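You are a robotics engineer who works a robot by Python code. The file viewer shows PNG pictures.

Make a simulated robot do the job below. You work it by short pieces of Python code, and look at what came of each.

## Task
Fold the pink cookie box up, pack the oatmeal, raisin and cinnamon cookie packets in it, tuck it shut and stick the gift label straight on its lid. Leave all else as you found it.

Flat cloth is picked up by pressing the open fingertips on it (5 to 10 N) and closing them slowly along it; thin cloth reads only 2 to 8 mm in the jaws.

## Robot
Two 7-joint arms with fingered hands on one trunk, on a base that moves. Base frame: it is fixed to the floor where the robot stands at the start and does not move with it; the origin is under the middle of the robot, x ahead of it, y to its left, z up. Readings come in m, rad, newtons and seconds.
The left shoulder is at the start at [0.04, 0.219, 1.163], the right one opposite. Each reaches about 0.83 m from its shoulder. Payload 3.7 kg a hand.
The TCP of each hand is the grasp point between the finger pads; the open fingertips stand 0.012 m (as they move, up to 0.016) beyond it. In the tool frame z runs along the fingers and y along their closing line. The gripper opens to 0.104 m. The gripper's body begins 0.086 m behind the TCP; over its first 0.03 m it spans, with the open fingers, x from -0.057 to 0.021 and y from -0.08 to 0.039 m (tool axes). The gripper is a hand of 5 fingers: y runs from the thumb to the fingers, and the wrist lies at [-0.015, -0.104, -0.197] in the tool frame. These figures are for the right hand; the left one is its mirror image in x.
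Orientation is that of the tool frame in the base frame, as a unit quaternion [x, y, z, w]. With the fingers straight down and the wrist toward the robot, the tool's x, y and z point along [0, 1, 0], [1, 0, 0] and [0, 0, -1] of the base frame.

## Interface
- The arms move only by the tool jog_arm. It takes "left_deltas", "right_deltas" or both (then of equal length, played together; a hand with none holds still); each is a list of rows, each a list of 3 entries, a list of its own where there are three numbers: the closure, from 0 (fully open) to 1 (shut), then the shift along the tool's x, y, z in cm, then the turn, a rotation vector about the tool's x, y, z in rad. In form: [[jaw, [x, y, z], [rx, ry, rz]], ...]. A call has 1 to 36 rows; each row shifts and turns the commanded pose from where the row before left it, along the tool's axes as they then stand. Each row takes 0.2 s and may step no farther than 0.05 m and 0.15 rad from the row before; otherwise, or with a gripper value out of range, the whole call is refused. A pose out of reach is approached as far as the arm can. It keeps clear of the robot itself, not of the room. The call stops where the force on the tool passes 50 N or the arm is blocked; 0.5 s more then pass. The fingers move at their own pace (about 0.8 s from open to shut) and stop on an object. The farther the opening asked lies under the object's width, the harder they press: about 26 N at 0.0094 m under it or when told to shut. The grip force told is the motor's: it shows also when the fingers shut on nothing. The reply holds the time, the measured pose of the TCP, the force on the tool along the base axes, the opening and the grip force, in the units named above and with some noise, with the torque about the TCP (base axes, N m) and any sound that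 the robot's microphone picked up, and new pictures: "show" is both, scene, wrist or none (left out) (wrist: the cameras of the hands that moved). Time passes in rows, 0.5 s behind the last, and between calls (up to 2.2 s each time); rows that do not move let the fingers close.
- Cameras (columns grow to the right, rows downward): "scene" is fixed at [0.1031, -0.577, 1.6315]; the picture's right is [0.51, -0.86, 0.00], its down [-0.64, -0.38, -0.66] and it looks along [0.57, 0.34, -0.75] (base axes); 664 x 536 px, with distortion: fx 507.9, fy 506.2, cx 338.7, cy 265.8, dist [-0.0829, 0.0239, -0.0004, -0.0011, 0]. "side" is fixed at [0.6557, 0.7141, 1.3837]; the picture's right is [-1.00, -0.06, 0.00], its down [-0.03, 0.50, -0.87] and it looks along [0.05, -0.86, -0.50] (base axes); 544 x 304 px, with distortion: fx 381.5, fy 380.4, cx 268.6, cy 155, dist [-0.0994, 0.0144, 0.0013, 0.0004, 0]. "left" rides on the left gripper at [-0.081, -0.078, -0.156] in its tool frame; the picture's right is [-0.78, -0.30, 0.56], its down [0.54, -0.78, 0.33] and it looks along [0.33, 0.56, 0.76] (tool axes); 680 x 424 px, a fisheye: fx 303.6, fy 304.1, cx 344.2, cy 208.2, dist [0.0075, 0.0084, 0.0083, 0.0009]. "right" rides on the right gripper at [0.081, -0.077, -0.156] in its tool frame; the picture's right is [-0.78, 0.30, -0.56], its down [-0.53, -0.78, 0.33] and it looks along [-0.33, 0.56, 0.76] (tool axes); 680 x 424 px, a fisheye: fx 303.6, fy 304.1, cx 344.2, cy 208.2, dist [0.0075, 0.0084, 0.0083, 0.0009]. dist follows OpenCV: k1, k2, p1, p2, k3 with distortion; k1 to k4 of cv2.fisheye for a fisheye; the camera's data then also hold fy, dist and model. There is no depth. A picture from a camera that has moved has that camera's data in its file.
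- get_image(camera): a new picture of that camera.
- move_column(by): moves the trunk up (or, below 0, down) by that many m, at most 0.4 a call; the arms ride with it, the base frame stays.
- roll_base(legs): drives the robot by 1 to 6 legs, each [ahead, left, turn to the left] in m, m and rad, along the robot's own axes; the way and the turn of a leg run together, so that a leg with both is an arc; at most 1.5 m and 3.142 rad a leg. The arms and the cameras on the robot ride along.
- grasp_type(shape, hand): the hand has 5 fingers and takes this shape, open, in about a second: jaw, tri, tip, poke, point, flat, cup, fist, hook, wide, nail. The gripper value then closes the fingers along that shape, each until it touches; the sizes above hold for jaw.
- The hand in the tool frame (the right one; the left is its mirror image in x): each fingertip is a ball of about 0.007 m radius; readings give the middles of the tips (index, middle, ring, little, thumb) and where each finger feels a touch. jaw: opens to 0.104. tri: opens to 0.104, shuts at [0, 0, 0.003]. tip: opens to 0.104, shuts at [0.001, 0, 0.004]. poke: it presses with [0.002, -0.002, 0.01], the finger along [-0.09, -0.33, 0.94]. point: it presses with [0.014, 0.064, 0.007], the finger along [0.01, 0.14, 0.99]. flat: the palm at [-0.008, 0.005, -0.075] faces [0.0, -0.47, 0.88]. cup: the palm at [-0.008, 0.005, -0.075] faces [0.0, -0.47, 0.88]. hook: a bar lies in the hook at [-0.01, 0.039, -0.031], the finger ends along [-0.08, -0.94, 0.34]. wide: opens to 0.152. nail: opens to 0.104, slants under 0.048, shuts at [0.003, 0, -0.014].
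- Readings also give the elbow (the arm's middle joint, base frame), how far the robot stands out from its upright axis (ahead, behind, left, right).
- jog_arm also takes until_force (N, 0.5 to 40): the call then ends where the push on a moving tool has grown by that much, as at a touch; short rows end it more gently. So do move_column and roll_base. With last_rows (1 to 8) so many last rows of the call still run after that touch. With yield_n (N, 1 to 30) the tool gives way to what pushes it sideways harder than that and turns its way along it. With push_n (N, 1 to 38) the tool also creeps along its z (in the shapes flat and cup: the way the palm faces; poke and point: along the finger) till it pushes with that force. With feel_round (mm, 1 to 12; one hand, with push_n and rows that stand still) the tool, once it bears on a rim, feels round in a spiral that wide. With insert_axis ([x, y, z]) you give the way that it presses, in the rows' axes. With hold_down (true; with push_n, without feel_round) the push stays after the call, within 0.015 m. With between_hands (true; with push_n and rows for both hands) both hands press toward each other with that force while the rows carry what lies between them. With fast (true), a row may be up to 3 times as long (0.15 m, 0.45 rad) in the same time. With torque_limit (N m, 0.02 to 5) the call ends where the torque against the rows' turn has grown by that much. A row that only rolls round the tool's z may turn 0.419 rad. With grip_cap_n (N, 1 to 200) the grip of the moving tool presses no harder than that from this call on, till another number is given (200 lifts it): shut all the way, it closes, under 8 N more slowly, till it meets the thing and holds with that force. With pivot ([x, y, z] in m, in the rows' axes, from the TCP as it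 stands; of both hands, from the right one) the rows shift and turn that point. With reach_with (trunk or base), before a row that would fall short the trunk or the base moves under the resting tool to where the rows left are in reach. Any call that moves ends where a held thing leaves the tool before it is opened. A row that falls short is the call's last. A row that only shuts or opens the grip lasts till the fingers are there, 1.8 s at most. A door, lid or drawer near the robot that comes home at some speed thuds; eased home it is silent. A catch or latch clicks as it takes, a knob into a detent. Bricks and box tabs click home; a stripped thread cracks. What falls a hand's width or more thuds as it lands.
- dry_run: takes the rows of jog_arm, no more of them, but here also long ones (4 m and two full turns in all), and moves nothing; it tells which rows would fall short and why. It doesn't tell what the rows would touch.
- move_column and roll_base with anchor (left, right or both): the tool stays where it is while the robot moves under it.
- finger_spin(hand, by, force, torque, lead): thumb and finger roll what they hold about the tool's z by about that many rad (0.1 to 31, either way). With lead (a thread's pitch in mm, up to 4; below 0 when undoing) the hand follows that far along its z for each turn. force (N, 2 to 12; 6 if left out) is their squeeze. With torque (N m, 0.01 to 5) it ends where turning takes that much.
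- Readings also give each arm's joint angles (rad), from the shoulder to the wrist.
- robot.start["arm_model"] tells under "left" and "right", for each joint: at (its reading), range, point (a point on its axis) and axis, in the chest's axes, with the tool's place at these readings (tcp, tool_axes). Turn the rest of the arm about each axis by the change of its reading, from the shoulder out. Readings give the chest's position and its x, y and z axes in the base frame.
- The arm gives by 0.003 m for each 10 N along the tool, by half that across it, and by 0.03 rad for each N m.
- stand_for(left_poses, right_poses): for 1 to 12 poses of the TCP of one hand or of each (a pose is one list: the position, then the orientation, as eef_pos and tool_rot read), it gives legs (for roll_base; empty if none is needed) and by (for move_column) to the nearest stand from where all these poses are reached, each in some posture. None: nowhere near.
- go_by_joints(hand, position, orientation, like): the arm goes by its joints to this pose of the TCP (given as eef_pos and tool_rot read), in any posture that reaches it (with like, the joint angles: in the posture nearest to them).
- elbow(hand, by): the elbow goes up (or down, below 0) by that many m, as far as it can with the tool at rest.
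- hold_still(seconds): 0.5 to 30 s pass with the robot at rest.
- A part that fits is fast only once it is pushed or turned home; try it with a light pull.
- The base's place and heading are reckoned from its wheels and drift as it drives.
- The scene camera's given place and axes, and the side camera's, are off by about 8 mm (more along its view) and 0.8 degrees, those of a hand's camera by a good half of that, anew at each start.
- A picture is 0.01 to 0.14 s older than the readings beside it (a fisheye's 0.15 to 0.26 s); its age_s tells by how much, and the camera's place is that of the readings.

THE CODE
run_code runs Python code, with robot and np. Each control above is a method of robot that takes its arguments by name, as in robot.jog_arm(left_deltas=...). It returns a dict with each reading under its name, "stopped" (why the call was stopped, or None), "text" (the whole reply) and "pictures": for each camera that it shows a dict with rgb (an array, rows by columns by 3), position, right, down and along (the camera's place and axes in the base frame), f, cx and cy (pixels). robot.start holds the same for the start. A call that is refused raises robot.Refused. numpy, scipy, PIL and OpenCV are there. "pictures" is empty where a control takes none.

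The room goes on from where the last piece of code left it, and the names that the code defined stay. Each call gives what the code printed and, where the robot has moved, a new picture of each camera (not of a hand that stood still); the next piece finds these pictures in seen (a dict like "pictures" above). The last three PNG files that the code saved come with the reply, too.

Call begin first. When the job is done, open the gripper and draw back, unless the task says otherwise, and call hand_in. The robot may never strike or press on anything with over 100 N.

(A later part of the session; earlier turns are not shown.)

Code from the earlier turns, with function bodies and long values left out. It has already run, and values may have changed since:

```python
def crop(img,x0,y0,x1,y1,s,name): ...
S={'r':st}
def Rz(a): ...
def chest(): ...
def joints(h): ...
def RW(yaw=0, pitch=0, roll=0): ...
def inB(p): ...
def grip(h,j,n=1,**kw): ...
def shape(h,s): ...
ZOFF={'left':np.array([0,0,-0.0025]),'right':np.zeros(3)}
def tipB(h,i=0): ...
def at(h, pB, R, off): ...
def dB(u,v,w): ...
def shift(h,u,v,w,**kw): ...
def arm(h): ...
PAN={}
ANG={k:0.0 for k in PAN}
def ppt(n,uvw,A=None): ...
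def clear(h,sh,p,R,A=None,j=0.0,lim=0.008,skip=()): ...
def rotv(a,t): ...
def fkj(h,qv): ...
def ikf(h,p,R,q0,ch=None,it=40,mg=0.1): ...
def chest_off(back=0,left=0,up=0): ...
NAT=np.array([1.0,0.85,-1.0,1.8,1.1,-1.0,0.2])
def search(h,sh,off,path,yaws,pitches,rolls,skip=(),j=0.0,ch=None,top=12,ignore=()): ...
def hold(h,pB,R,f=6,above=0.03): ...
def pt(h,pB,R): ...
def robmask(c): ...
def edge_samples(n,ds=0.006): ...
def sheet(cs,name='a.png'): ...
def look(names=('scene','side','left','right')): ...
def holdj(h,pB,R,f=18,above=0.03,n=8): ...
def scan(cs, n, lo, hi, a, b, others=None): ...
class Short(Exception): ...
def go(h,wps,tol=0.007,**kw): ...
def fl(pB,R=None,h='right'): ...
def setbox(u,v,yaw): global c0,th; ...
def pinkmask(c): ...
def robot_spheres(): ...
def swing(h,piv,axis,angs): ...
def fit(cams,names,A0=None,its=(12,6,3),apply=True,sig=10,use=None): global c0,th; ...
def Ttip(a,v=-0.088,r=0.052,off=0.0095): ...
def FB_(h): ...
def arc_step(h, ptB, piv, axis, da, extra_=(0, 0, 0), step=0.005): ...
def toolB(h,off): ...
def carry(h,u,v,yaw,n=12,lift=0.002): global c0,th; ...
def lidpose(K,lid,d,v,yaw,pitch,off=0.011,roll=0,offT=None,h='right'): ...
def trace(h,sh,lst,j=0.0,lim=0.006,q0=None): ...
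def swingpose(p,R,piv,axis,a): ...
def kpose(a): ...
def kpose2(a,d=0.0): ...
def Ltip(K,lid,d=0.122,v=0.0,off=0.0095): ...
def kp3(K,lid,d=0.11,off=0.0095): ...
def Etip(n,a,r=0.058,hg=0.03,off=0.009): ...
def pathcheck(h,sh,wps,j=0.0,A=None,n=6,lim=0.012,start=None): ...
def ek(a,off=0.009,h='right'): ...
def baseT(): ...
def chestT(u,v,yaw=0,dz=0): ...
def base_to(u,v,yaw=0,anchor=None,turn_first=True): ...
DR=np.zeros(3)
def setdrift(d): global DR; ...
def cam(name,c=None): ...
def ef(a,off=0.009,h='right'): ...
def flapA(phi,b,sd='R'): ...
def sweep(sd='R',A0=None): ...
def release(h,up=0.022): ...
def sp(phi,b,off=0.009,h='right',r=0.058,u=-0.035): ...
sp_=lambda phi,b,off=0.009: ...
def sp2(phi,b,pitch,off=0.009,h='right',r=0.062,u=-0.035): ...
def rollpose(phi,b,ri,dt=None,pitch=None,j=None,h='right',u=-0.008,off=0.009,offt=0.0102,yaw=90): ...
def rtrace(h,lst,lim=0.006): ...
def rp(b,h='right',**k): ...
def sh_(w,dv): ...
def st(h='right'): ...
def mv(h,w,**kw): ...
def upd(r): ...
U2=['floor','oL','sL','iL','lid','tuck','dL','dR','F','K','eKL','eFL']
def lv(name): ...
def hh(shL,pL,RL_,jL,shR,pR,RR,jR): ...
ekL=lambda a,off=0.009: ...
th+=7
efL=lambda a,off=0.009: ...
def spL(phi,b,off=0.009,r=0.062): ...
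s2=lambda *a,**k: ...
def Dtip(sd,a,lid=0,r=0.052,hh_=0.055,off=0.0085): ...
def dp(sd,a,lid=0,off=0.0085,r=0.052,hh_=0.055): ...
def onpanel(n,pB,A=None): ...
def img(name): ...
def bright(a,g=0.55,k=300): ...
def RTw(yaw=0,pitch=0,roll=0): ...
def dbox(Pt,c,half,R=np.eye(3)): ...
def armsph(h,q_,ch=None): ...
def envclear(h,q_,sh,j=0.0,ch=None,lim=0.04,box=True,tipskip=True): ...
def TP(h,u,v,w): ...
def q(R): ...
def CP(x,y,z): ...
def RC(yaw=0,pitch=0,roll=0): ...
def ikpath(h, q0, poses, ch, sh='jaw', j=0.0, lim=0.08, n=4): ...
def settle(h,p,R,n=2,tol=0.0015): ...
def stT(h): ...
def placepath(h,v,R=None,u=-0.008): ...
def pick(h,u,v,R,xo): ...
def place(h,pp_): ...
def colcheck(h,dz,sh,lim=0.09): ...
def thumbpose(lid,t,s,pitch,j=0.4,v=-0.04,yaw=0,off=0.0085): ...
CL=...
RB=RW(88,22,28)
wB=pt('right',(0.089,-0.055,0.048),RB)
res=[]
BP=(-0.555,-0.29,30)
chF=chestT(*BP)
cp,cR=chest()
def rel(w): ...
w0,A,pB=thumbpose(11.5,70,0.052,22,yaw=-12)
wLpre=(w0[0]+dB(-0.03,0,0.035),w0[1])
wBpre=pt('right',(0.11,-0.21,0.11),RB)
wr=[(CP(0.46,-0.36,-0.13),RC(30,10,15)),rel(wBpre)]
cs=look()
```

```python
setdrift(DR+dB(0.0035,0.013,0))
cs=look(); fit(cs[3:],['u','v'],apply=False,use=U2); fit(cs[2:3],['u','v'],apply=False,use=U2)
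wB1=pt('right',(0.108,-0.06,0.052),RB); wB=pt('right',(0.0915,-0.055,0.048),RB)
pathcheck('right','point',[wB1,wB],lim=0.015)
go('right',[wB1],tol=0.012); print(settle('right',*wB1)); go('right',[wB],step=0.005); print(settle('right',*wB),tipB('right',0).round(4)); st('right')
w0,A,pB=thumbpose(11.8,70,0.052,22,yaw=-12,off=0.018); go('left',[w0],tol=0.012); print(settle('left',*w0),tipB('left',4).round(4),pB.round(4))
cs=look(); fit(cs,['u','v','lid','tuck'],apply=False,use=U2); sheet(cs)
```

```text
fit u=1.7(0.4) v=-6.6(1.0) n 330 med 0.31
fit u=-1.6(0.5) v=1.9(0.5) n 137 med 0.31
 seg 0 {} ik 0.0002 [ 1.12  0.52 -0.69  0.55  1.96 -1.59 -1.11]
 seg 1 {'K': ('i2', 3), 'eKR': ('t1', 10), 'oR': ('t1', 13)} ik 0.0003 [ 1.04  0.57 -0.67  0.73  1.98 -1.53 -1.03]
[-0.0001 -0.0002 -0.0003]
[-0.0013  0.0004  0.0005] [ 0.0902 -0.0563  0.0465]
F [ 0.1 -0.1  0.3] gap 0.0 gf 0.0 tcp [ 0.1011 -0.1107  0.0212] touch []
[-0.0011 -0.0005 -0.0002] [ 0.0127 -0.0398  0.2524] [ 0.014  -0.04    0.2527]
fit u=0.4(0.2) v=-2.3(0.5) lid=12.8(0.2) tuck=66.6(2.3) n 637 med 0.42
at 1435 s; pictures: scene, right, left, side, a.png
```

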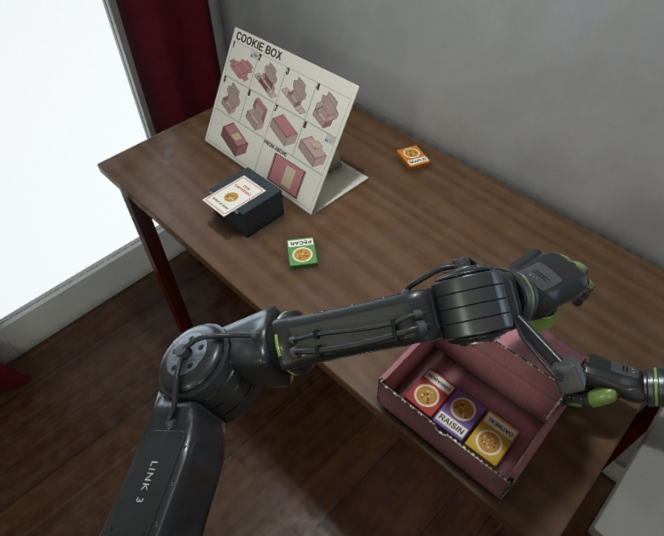

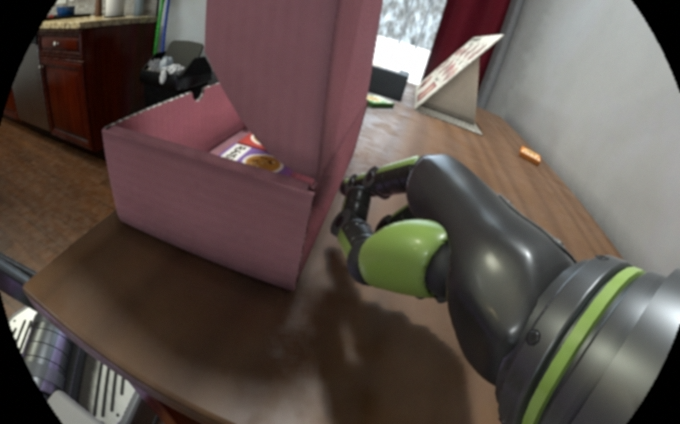

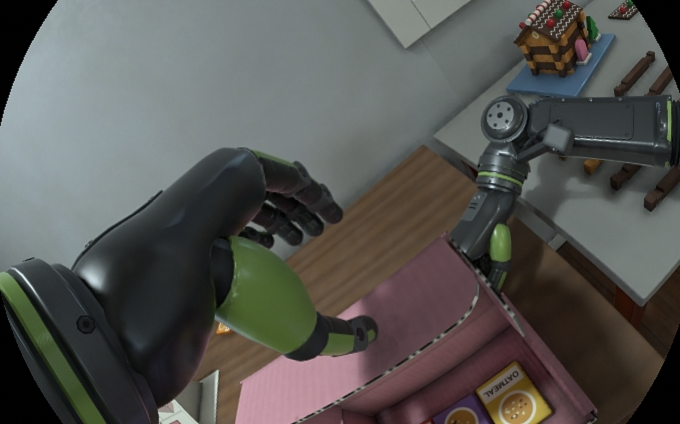

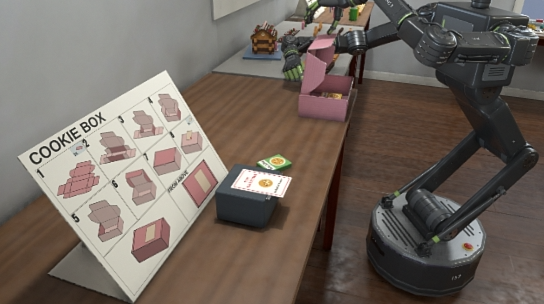

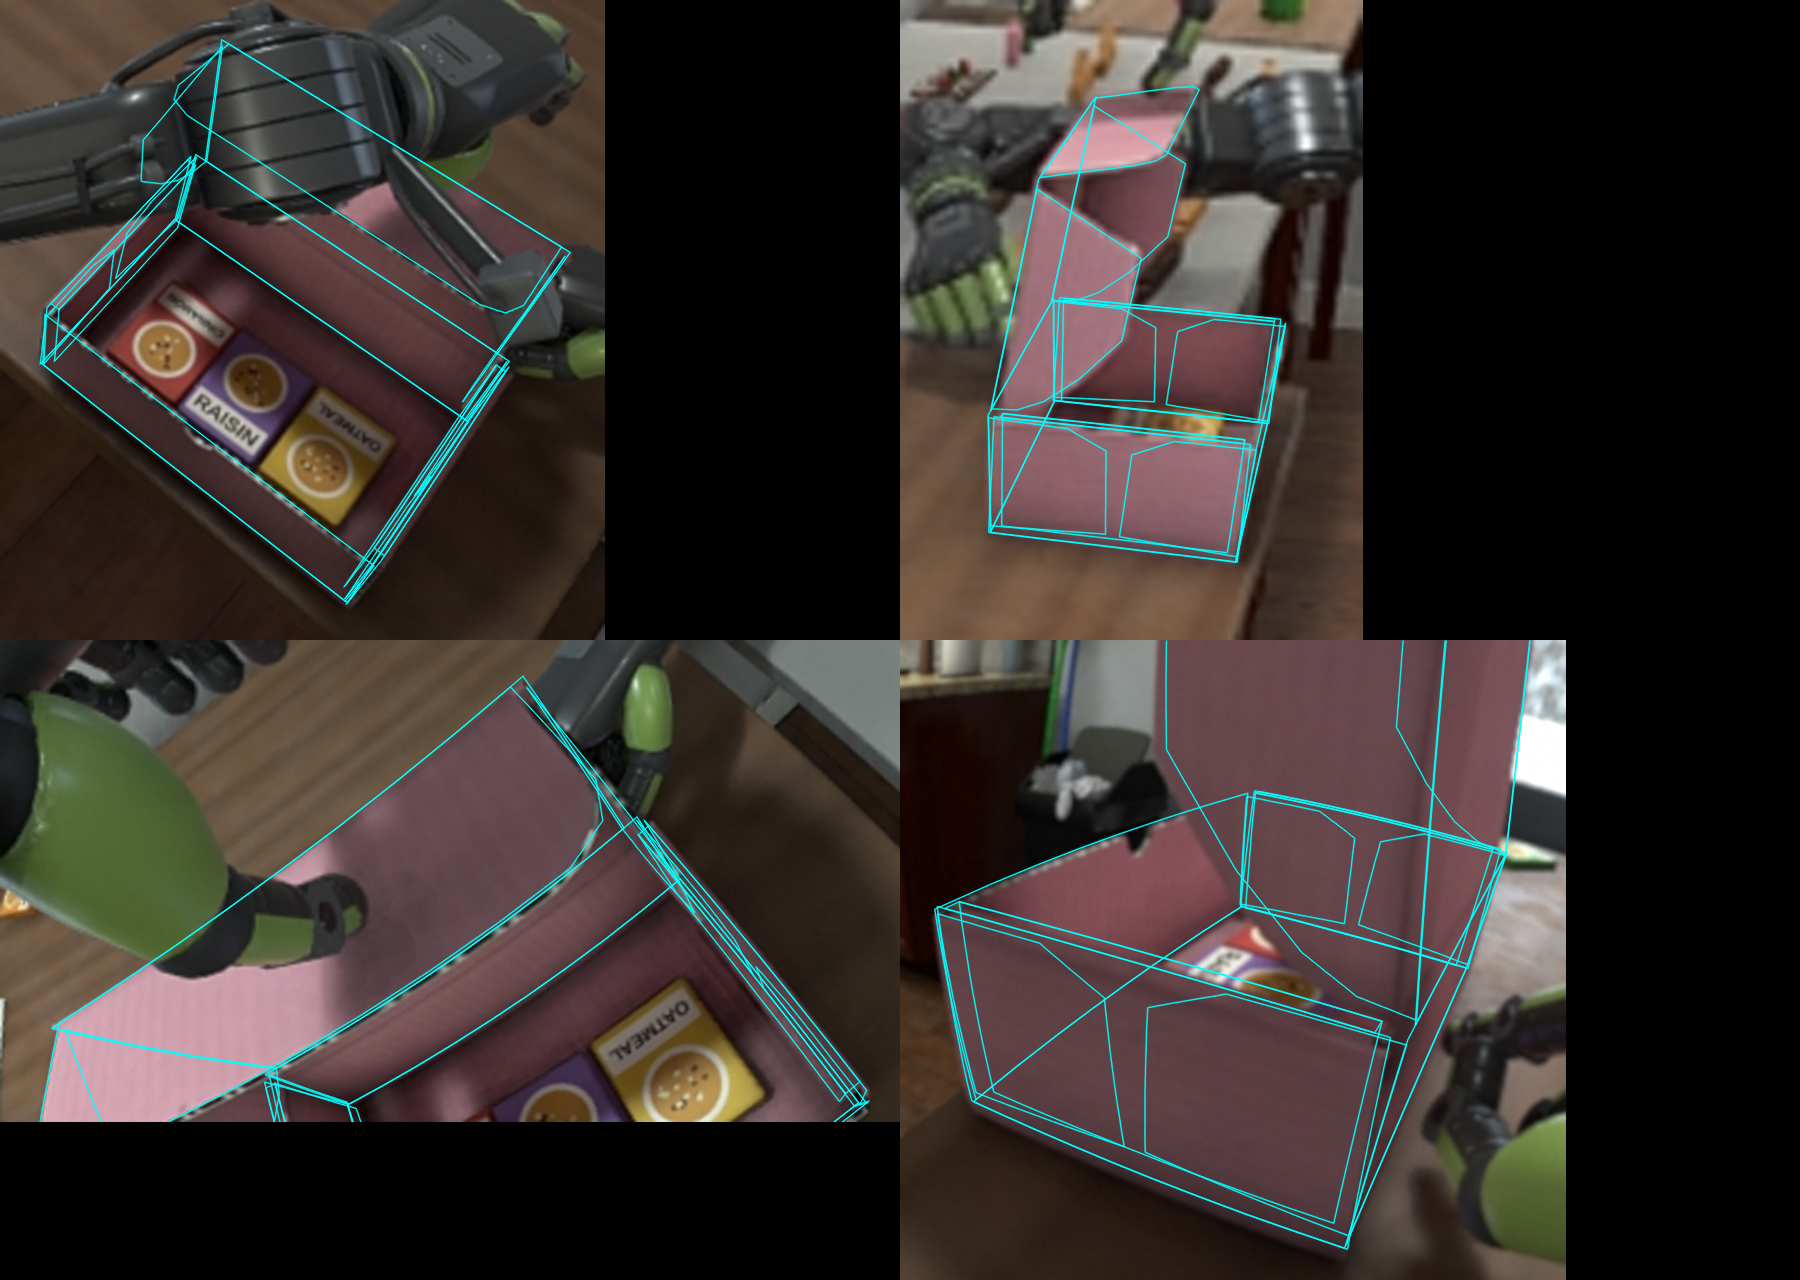

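```python
shift('right',-0.003,0,0,quiet=True,step=0.003)
def tstep(lid,t,s_,pi,j=0.4,du=0.0,**kw):
    w,A,pB=thumbpose(lid,t,s_,pi,j=j,yaw=-12,**kw); w=(w[0]+dB(du,0,0),w[1])
    go('left',[w],step=0.008,ang=0.04,tol=0.01); F=FB_('left'); r=S['r']; Fr=Rz(th).T@np.array(r['right_mean force'])
    print(lid,t,'F',F.round(2),'Fr',Fr.round(2),'thumb',tipB('left',4).round(4),'want',pB.round(4),[None if x is None else 1 for x in (r.get('left_touch') or [])])
    return A
for a in ((12,72,0.052,22),(13,80,0.051,23),(16,88,0.050,25),(24,96,0.048,28)): A=tstep(*a)
ANG['lid']=24; ANG['tuck']=96
cs=look(); fit(cs,['u','lid','tuck'],use=U2); sheet(cs); print((onpanel('tuck',tipB('left',4))-[0.303,0,0]).round(4))
```

```text
12 72 F [-0.09  0.02  0.76] Fr [-0.27 -0.07  0.04] thumb [ 0.0128 -0.038   0.2417] want [ 0.0108 -0.04    0.2414] [None, None, None, None, 1]
13 80 F [-0.58  0.37  0.82] Fr [0.19 0.19 0.39] thumb [ 0.0056 -0.0398  0.2325] want [ 0.0072 -0.04    0.233 ] [None, None, None, None, 1]
16 88 F [-0.26  0.3   1.67] Fr [-0.2  -0.27 -0.21] thumb [-0.0026 -0.0402  0.2224] want [-0.0002 -0.04    0.2219] [None, None, None, None, 1]
24 96 F [-0.76  0.81  3.36] Fr [-0.09 -0.02 -0.34] thumb [-0.0151 -0.04    0.202 ] want [-0.0161 -0.04    0.203 ] [None, None, None, None, 1]
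fit u=-0.0(0.2) lid=25.0(0.2) tuck=94.9(2.2) n 626 med 0.47
box in table frame [-0.0779 -0.0915  0.    ] 2.06
[ 0.046  -0.0399 -0.0056]
at 1443 s; pictures: scene, right, left, side, a.png
```

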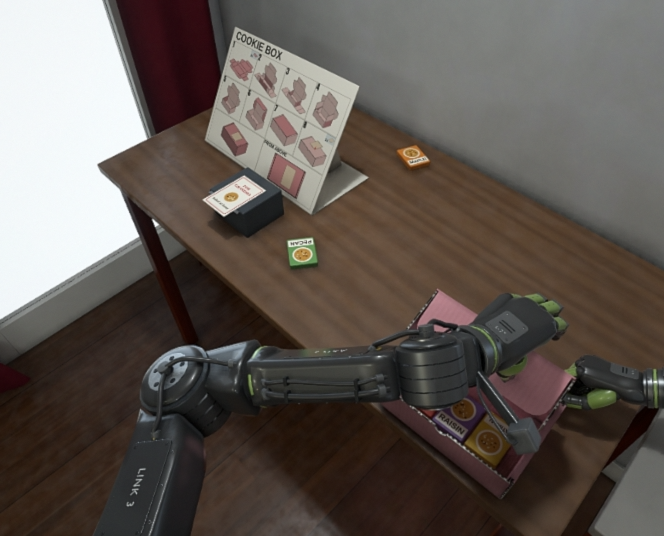

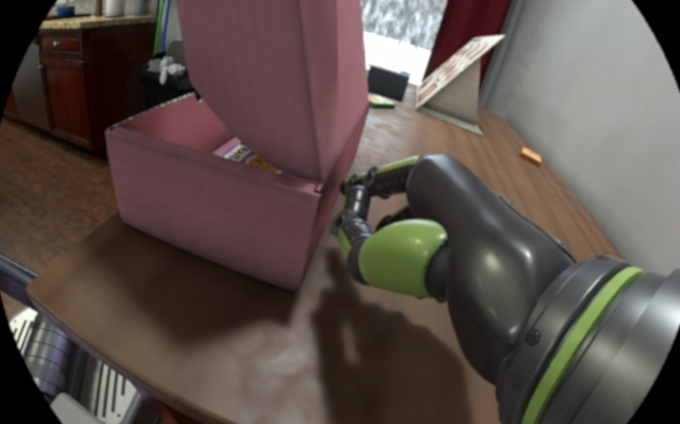

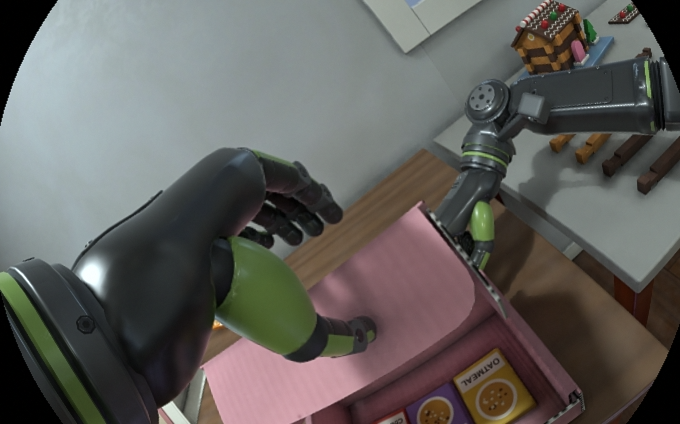

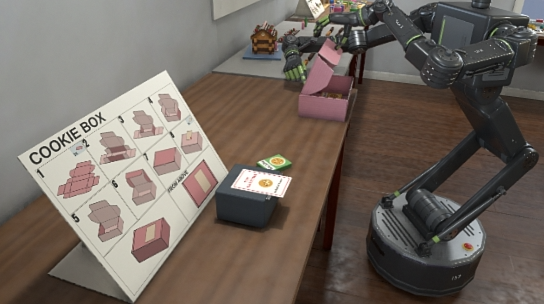

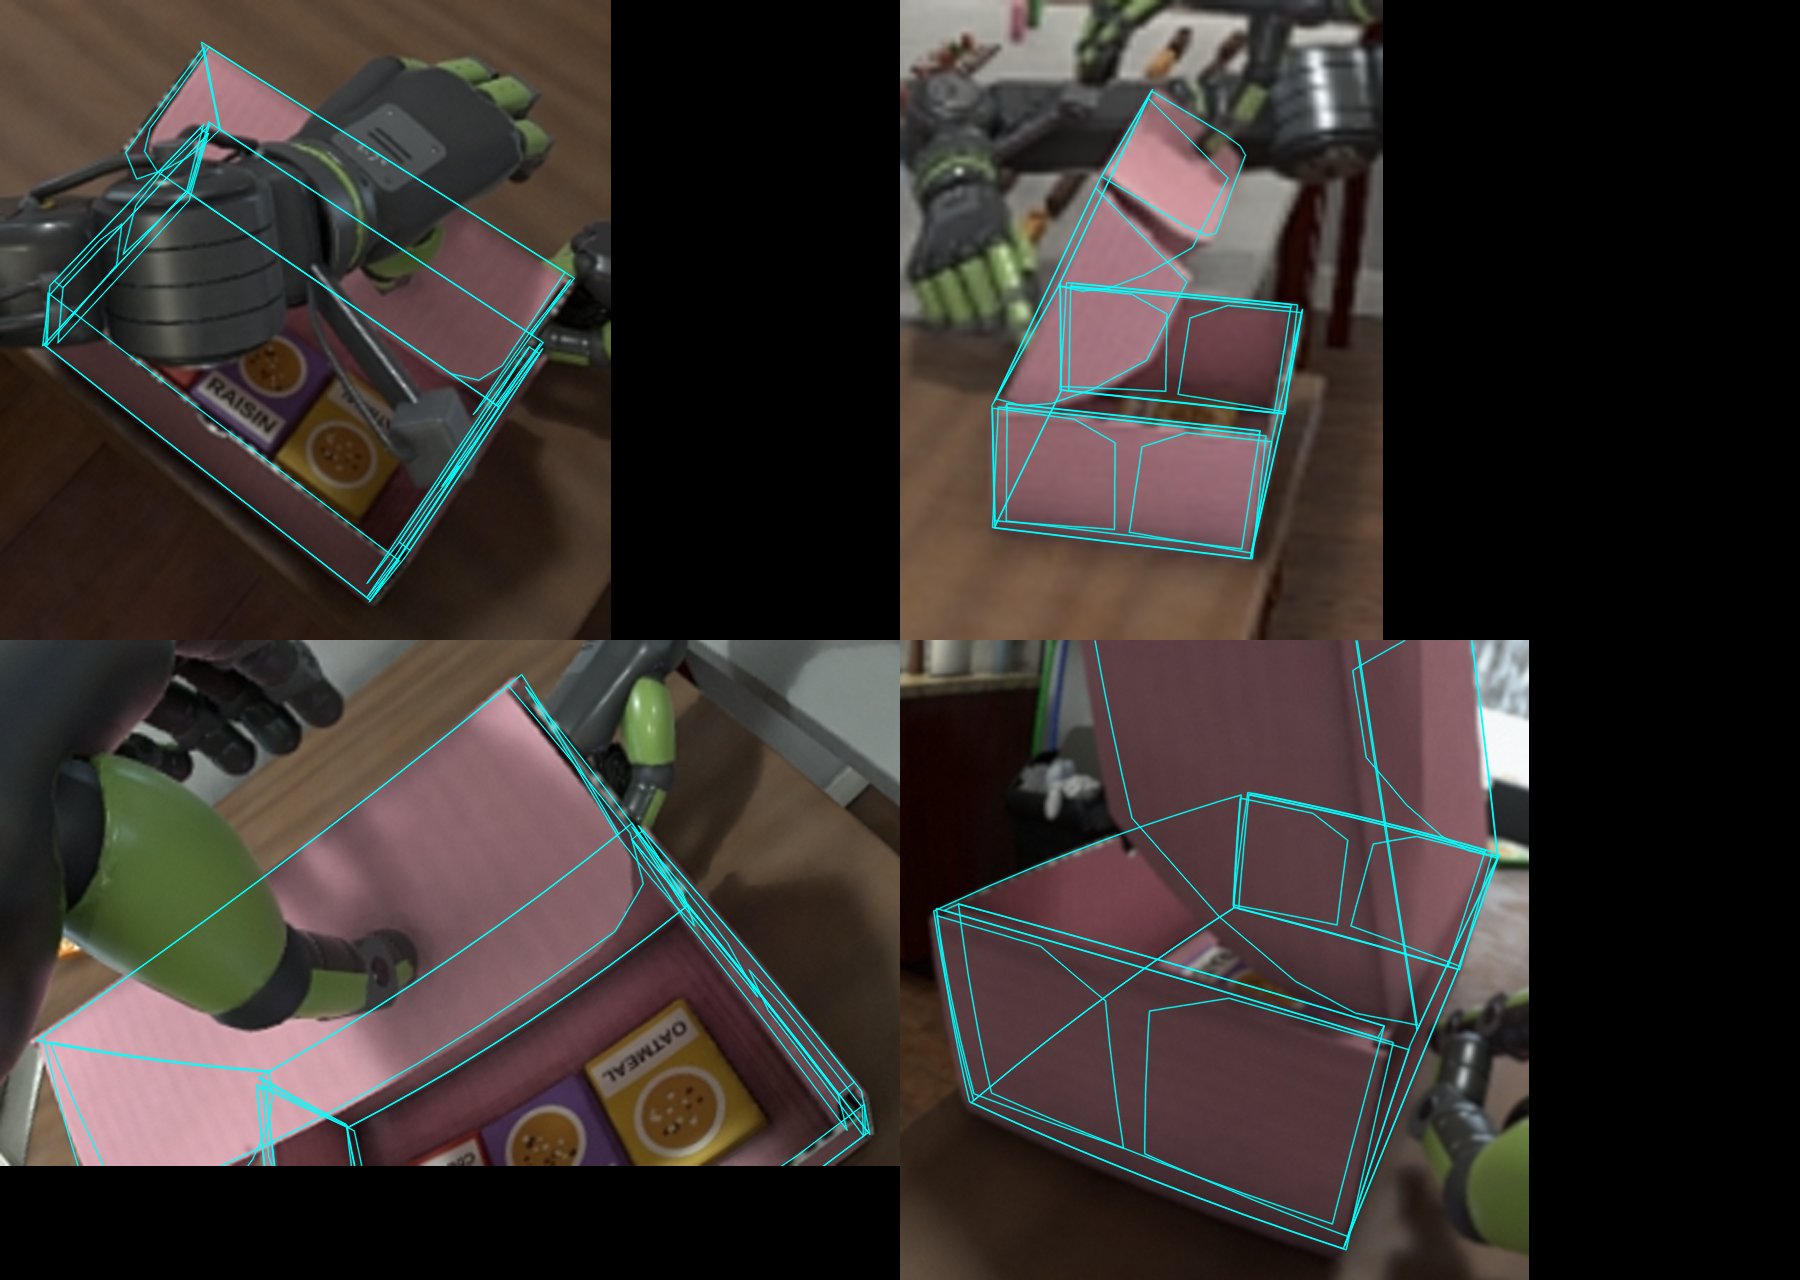

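```python
for a in ((31,98,0.047,29),(38,99,0.046,30),(45,100,0.045,30)): A=tstep(*a)
ANG['lid']=45; ANG['tuck']=100
cs=look(); fit(cs,['u','yaw','lid','tuck'],use=U2); sheet(cs); print((onpanel('tuck',tipB('left',4))-[0.303,0,0]).round(4))
crop(cs[1]['rgb'],280,30,390,130,9,'b.png')
```

```text
31 98 F [-0.47 -0.39  2.34] Fr [-0.35  0.13  0.08] thumb [-0.0299 -0.0415  0.1868] want [-0.0291 -0.04    0.1891] [None, None, None, None, 1]
38 99 F [-0.01  0.42  2.95] Fr [-0.02 -0.13 -0.03] thumb [-0.0433 -0.0383  0.1745] want [-0.0407 -0.04    0.1747] [1, None, None, None, 1]
45 100 F [-0.61  0.71  2.54] Fr [ 0.28  0.34 -0.27] thumb [-0.0501 -0.0396  0.1601] want [-0.0504 -0.04    0.1592] [1, None, None, None, 1]
fit u=-0.1(0.2) yaw=0.2(0.1) lid=35.7(0.1) tuck=99.3(1.2) n 627 med 0.49
box in table frame [-0.0779 -0.0915  0.    ] 2.23
[ 0.069  -0.0405 -0.004 ]
at 1448 s; pictures: scene, left, side, a.png, b.png
```

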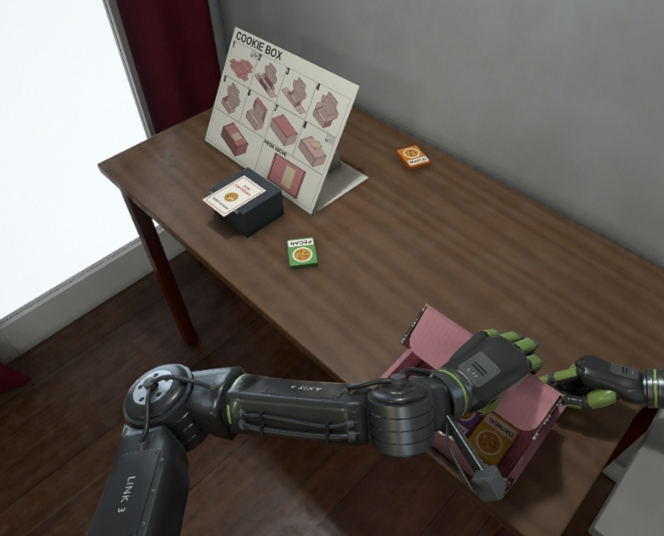

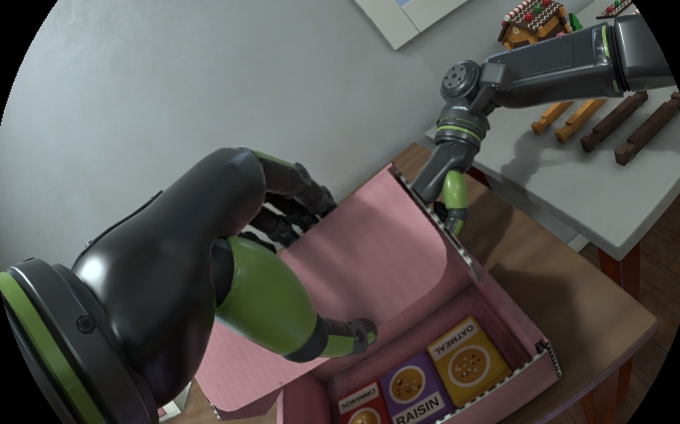

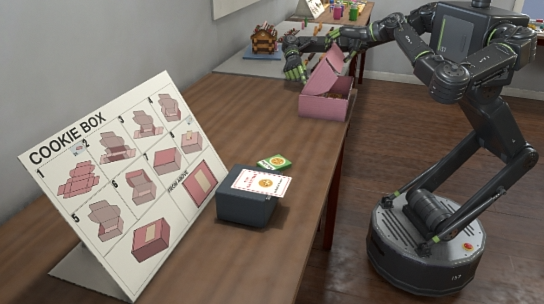

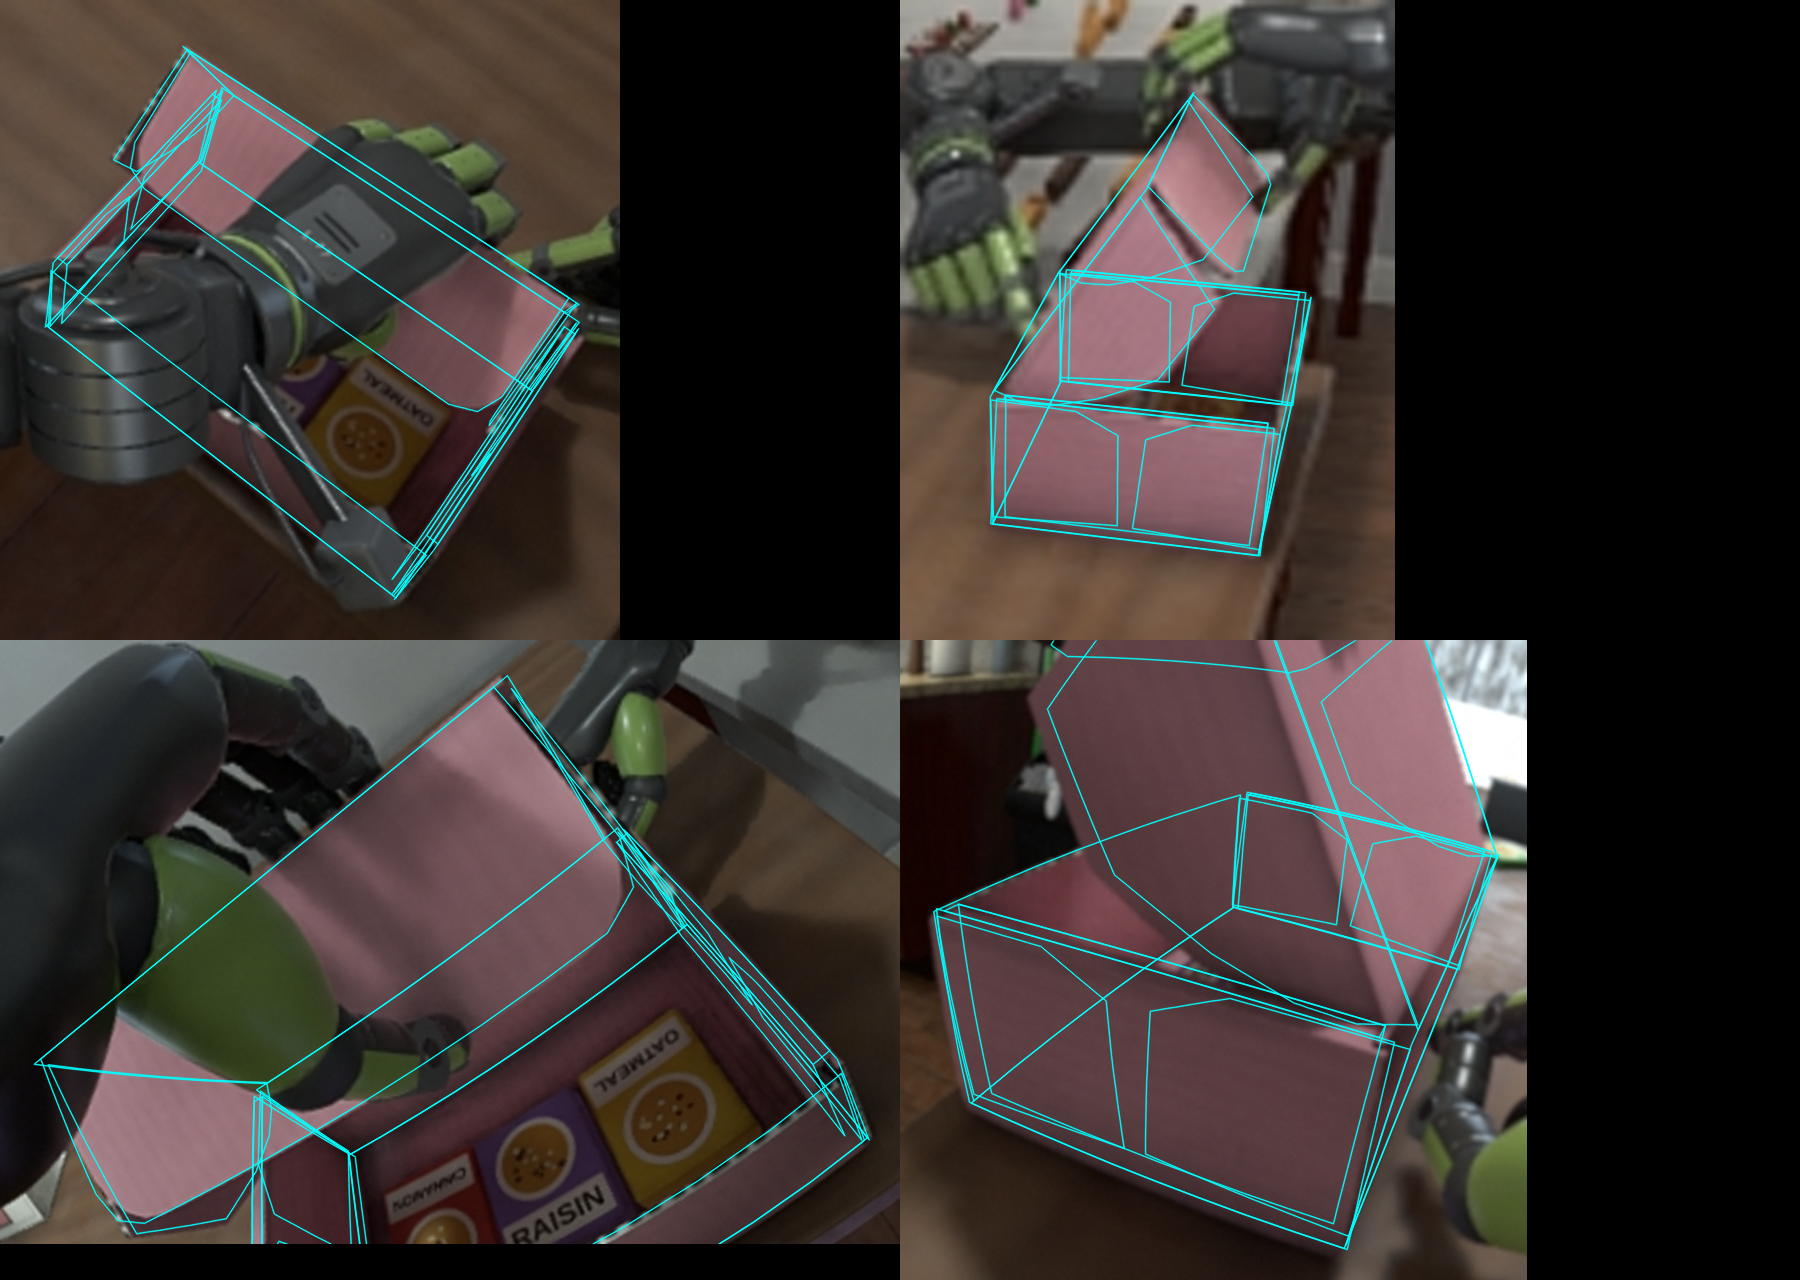

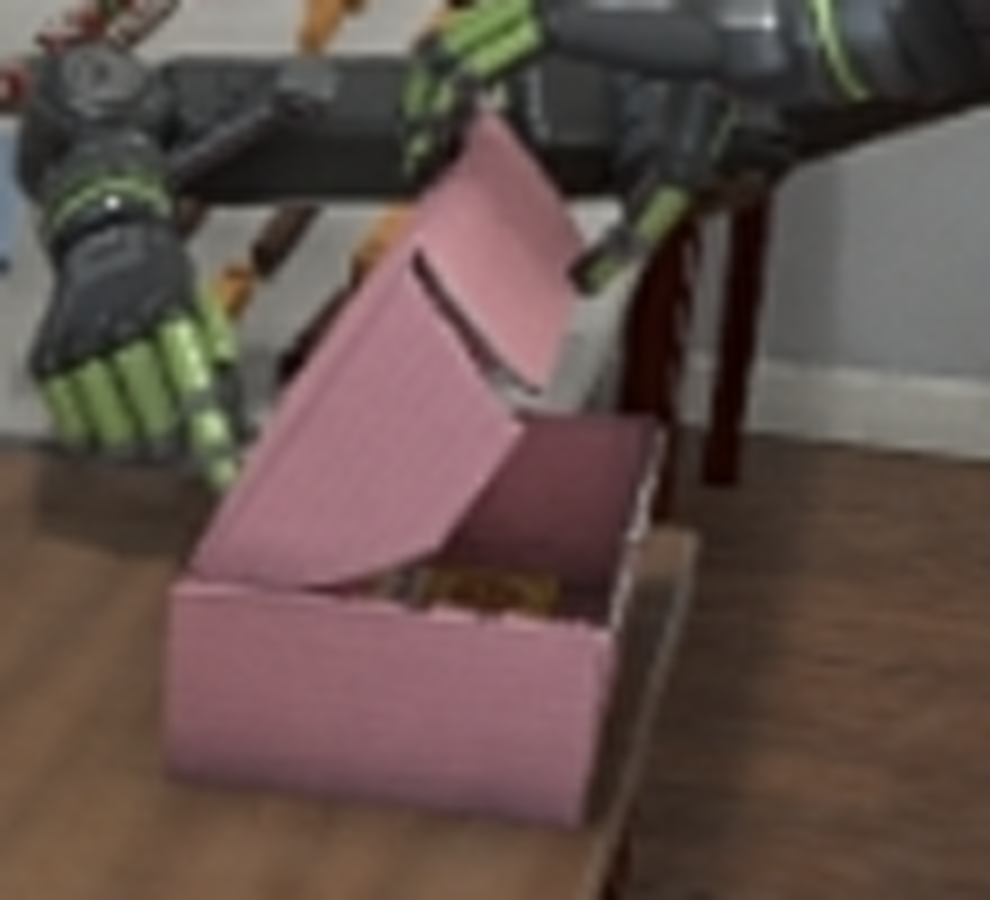

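```python
crop(bright(cs[2]['rgb'],0.7,280),190,340,350,424,10,'b.png')
crop(bright(cs[0]['rgb'],0.7,280),370,290,460,390,10,'c.png')
st('left'); print([tipB('left',i).round(4) for i in range(5)])
for n,i in (('lid',0),('lid',1),('tuck',4)): print((onpanel(n,tipB('left',i))-[0.303,0,0]).round(4))
for a in (80,83,85,88):
    A=dict(ANG);A['dL']=a; print(a,ppt('dL',PAN['dL'][3][:5],A).round(4).tolist())
```

```text
F [-0.4  0.7  2.4] gap 0.0608 gf 0.6 tcp [-0.0185 -0.0472  0.1827] touch [[0.007, -0.06, 0.195], None, None, None, [-0.046, -0.039, 0.155]]
[array([ 0.0126, -0.06  ,  0.1985]), array([ 0.0158, -0.0439,  0.1972]), array([ 0.0149, -0.027 ,  0.1983]), array([ 0.0116, -0.0097,  0.2088]), array([-0.0509, -0.0405,  0.1607])]
[-0.0089 -0.06   -0.0051]
[-0.0117 -0.0439 -0.0072]
[ 0.069  -0.0405 -0.004 ]
80 [[0.0815, 0.109, 0.0787], [0.066, 0.1118, 0.0737], [0.0482, 0.1144, 0.0744], [0.0226, 0.1175, 0.0819], [-0.0106, 0.121, 0.0977]]
83 [[0.0815, 0.109, 0.0787], [0.0659, 0.1109, 0.0737], [0.048, 0.1128, 0.0742], [0.0222, 0.115, 0.0817], [-0.011, 0.1174, 0.0975]]
85 [[0.0815, 0.109, 0.0787], [0.0659, 0.1104, 0.0736], [0.0479, 0.1117, 0.0742], [0.0221, 0.1133, 0.0816], [-0.0112, 0.115, 0.0973]]
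88 [[0.0815, 0.109, 0.0787], [0.0658, 0.1096, 0.0736], [0.0478, 0.1101, 0.0741], [0.022, 0.1107, 0.0815], [-0.0114, 0.1114, 0.0972]]
at 1449 s; pictures: scene, side, b.png, c.png
```

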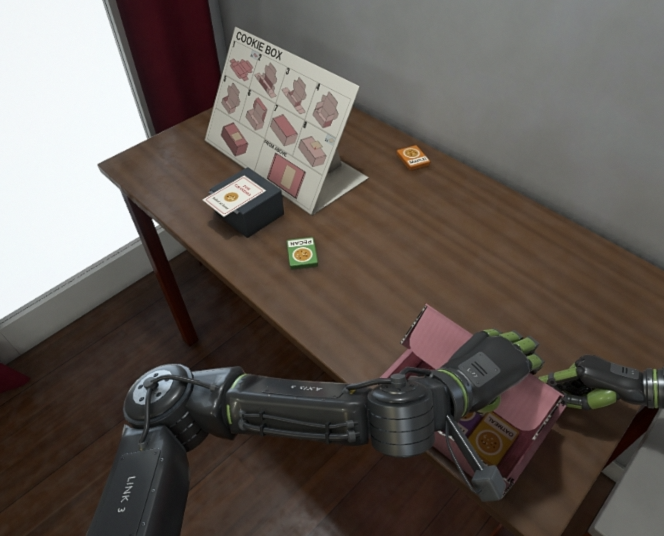

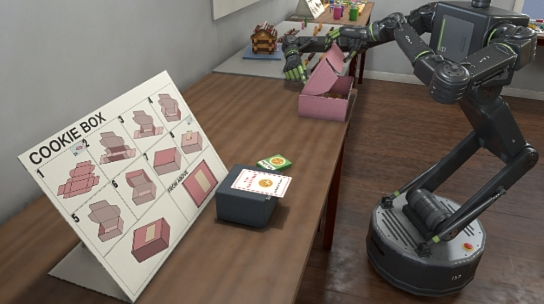

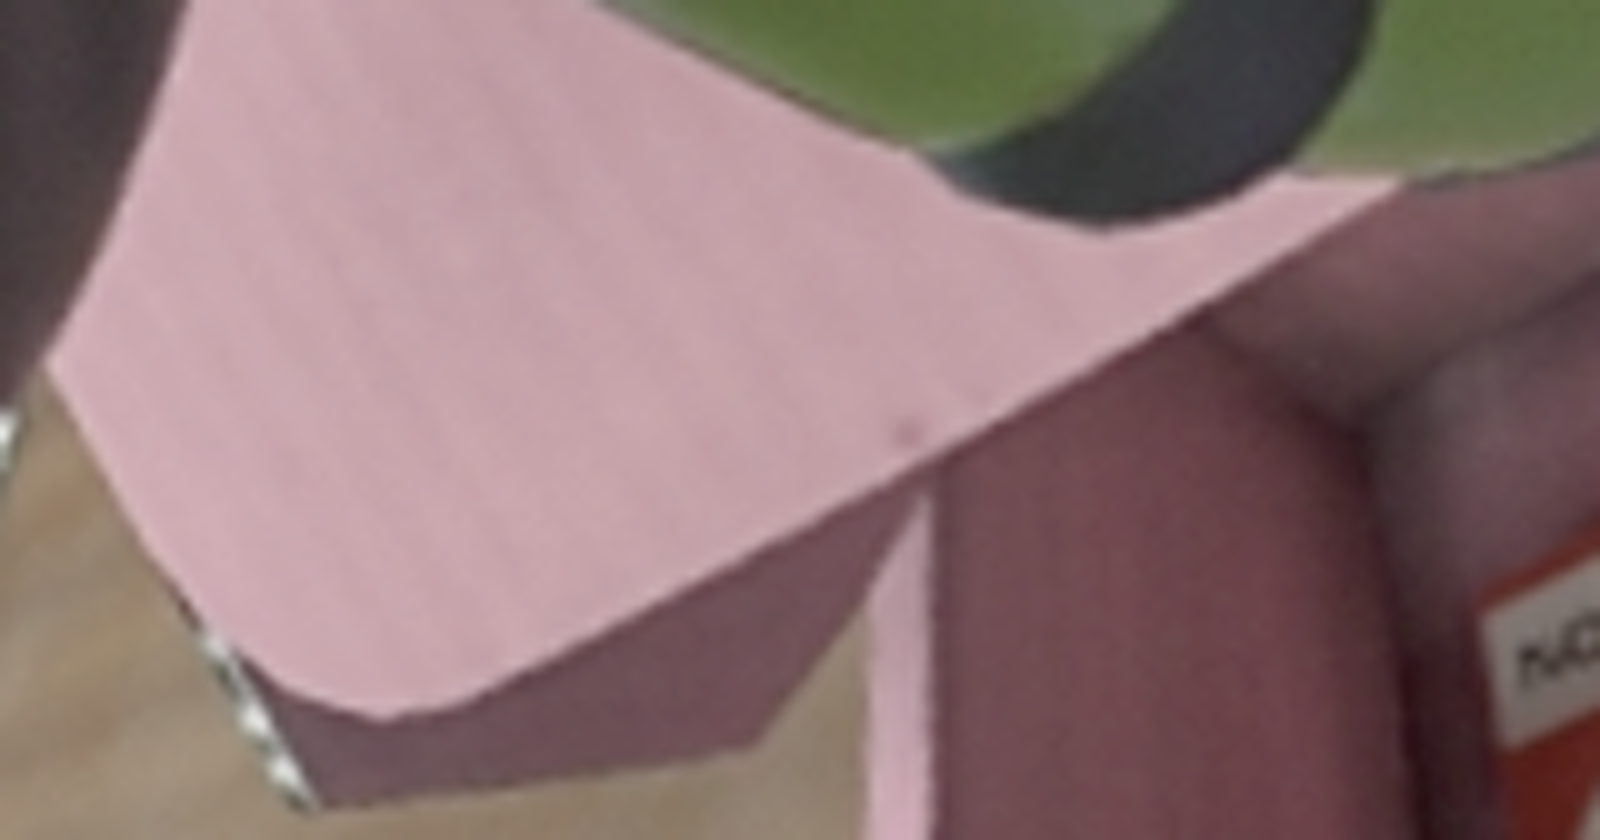

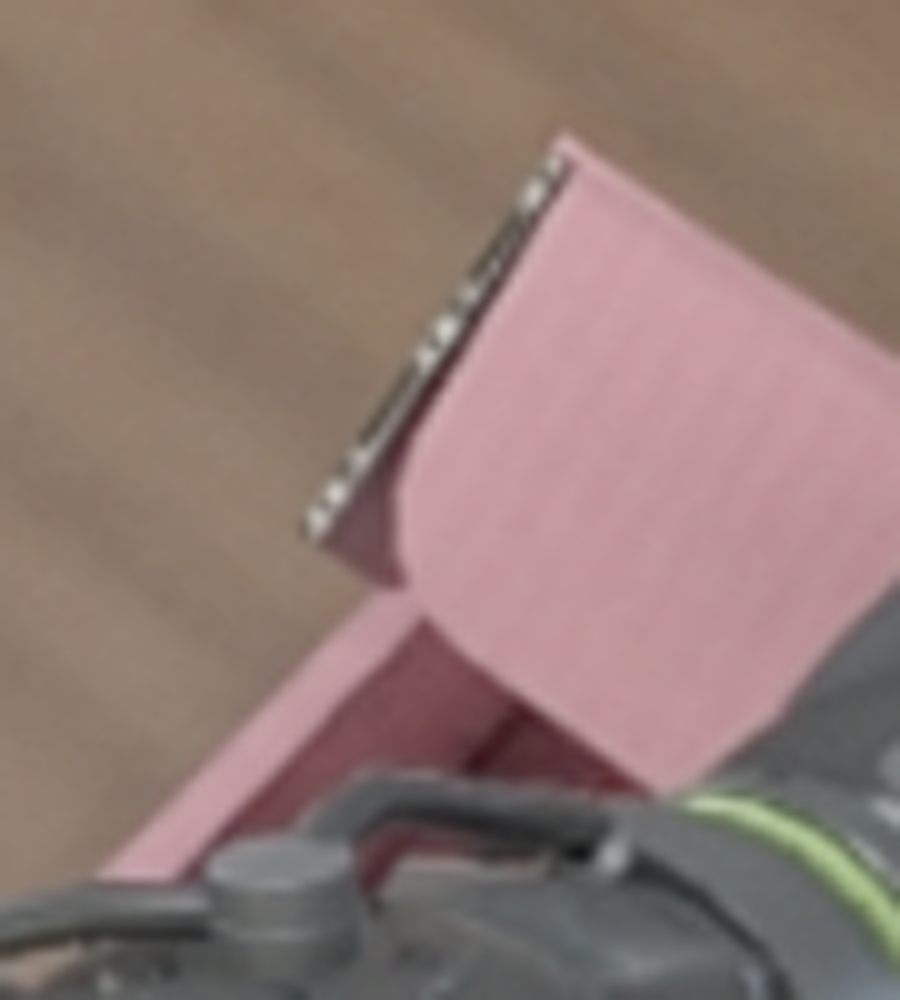

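```python
def cradle(lid,t,s,dl,ot=0.0055,oi=0.006):
    A=dict(ANG);A['lid']=lid;A['tuck']=t
    pT=ppt('tuck',(0.303+s,-0.04,-ot),A); pI=ppt('lid',(0.303-dl,-0.04,-oi),A); d=pI-pT
    L=np.hypot(d[0],d[2]); pit=np.degrees(np.arctan2(d[2],d[0])); j=0.4+(0.074-L)/0.104
    R=RW(-12,pit,0)
    return (at('left',pT,R,(0,-(0.007+0.052*(1-j)),0.003)),R),j,pit,A,pT,pI
def cstep(*a,**k):
    w,j,pit,A,pT,pI=cradle(*a,**k)
    go('left',[w],jaw=float(j),step=0.005,ang=0.04,tol=0.01); F=FB_('left'); r=S['r']; Fr=Rz(th).T@np.array(r['right_mean force'])
    print(a,'j%.2f pit%.0f'%(j,pit),'F',F.round(1),'Fr',Fr.round(1),'th',(tipB('left',4)-pT).round(3),'ix',(tipB('left',0)-pI).round(3),[0 if x is None else 1 for x in (r.get('left_touch') or [])])
    return F
for a in ((35.7,99.3,0.069,0.009),(37,99,0.062,0.014),(39,99,0.055,0.02),(42,99,0.05,0.022)):
    w,j,pit,A,pT,pI=cradle(*a); print(a,round(j,2),round(pit,1),inB(w[0]-ZOFF['left']).round(4),ikf('left',*w,joints('left')))
```

```text
(35.7, 99.3, 0.069, 0.009) 0.39 29.5 [-0.0203 -0.0467  0.1836] (array([ 1.3326,  0.3344, -1.2208,  1.9784,  0.5655, -1.1403,  0.9363]), 0.0001262480431951552)
(37, 99, 0.062, 0.014) 0.45 25.2 [-0.0185 -0.0464  0.1817] (array([ 1.3746,  0.3112, -1.223 ,  1.9267,  0.6668, -1.1728,  0.9001]), 2.798928295808878e-05)
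(39, 99, 0.055, 0.02) 0.5 19.9 [-0.0174 -0.0462  0.1782] (array([ 1.4197,  0.2827, -1.2301,  1.862 ,  0.7789, -1.2112,  0.8587]), 0.00010759801966404838)
(42, 99, 0.05, 0.022) 0.54 19.1 [-0.02   -0.0459  0.1739] (array([ 1.4179,  0.2843, -1.2343,  1.8646,  0.7871, -1.2181,  0.8581]), 0.00011635924139598855)
at 1449 s; pictures: none, as the robot has not moved
```

```python
from scipy.optimize import brentq
def dl_for(lid,t,s,**k): return brentq(lambda d:cradle(lid,t,s,d,**k)[1]-0.4,0.0 if s<0.066 else -0.004,0.09)
def cs2(lid,t,s,**k):
    dl=dl_for(lid,t,s,**k); w,j,pit,A,pT,pI=cradle(lid,t,s,dl,**k)
    go('left',[w],step=0.005,ang=0.04,tol=0.01); F=FB_('left'); r=S['r']; Fr=Rz(th).T@np.array(r['right_mean force'])
    print((lid,t,s),'dl%.3f pit%.0f'%(dl,pit),'F',F.round(1),'Fr',Fr.round(1),'th',(tipB('left',4)-pT).round(3),'ix',(tipB('left',0)-pI).round(3),[0 if x is None else 1 for x in (r.get('left_touch') or [])])
    return F
for a in ((36.5,99,0.063),(38,99,0.057),(40,99,0.053),(43,99,0.05),(46,99,0.049)):
    F=cs2(*a)
    if np.linalg.norm(F)>7: break
ANG['lid']=a[0]; ANG['tuck']=99
cs=look(); fit(cs,['u','yaw','lid','tuck'],use=U2); sheet(cs); print((onpanel('tuck',tipB('left',4))-[0.303,0,0]).round(4),(onpanel('lid',tipB('left',0))-[0.303,0,0]).round(4))
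crop(cs[1]['rgb'],280,30,390,130,9,'b.png')
```

```text
(36.5, 99, 0.063) dl0.031 pit12 F [-0.   0.8  2.2] Fr [ 0.2 -0.2 -0.2] th [-0.004  0.    -0.002] ix [-0.002 -0.021 -0.001] [1, 0, 0, 0, 1]
(38, 99, 0.057) dl0.042 pit3 F [-0.3  0.3  2.4] Fr [ 0.2 -0.1 -0. ] th [-0.004 -0.001  0.   ] ix [-0.001 -0.023  0.001] [1, 0, 0, 0, 1]
(40, 99, 0.053) dl0.047 pit-1 F [ 0.1 -0.9  3.4] Fr [-0.2 -0.1 -0. ] th [-0.006  0.001  0.001] ix [-0.002 -0.021  0.   ] [1, 0, 0, 0, 1]
(43, 99, 0.05) dl0.050 pit-1 F [-0.3  0.1  4.1] Fr [ 0.  -0.2 -0.2] th [-0.004  0.001 -0.   ] ix [ 0.001 -0.021 -0.001] [1, 0, 0, 0, 1]
(46, 99, 0.049) dl0.051 pit1 F [0.1 0.4 3.2] Fr [-0.3 -0.2  0.1] th [-0.007 -0.     0.001] ix [-0.002 -0.022 -0.   ] [1, 0, 0, 0, 1]
fit u=0.1(0.2) yaw=-0.1(0.1) lid=48.9(0.3) tuck=99.7(0.9) n 698 med 0.49
box in table frame [-0.0778 -0.0915  0.    ] 2.13
[ 0.0447 -0.0404 -0.0132] [-0.0503 -0.0621 -0.009 ]
at 1458 s; pictures: scene, left, side, a.png, b.png
```

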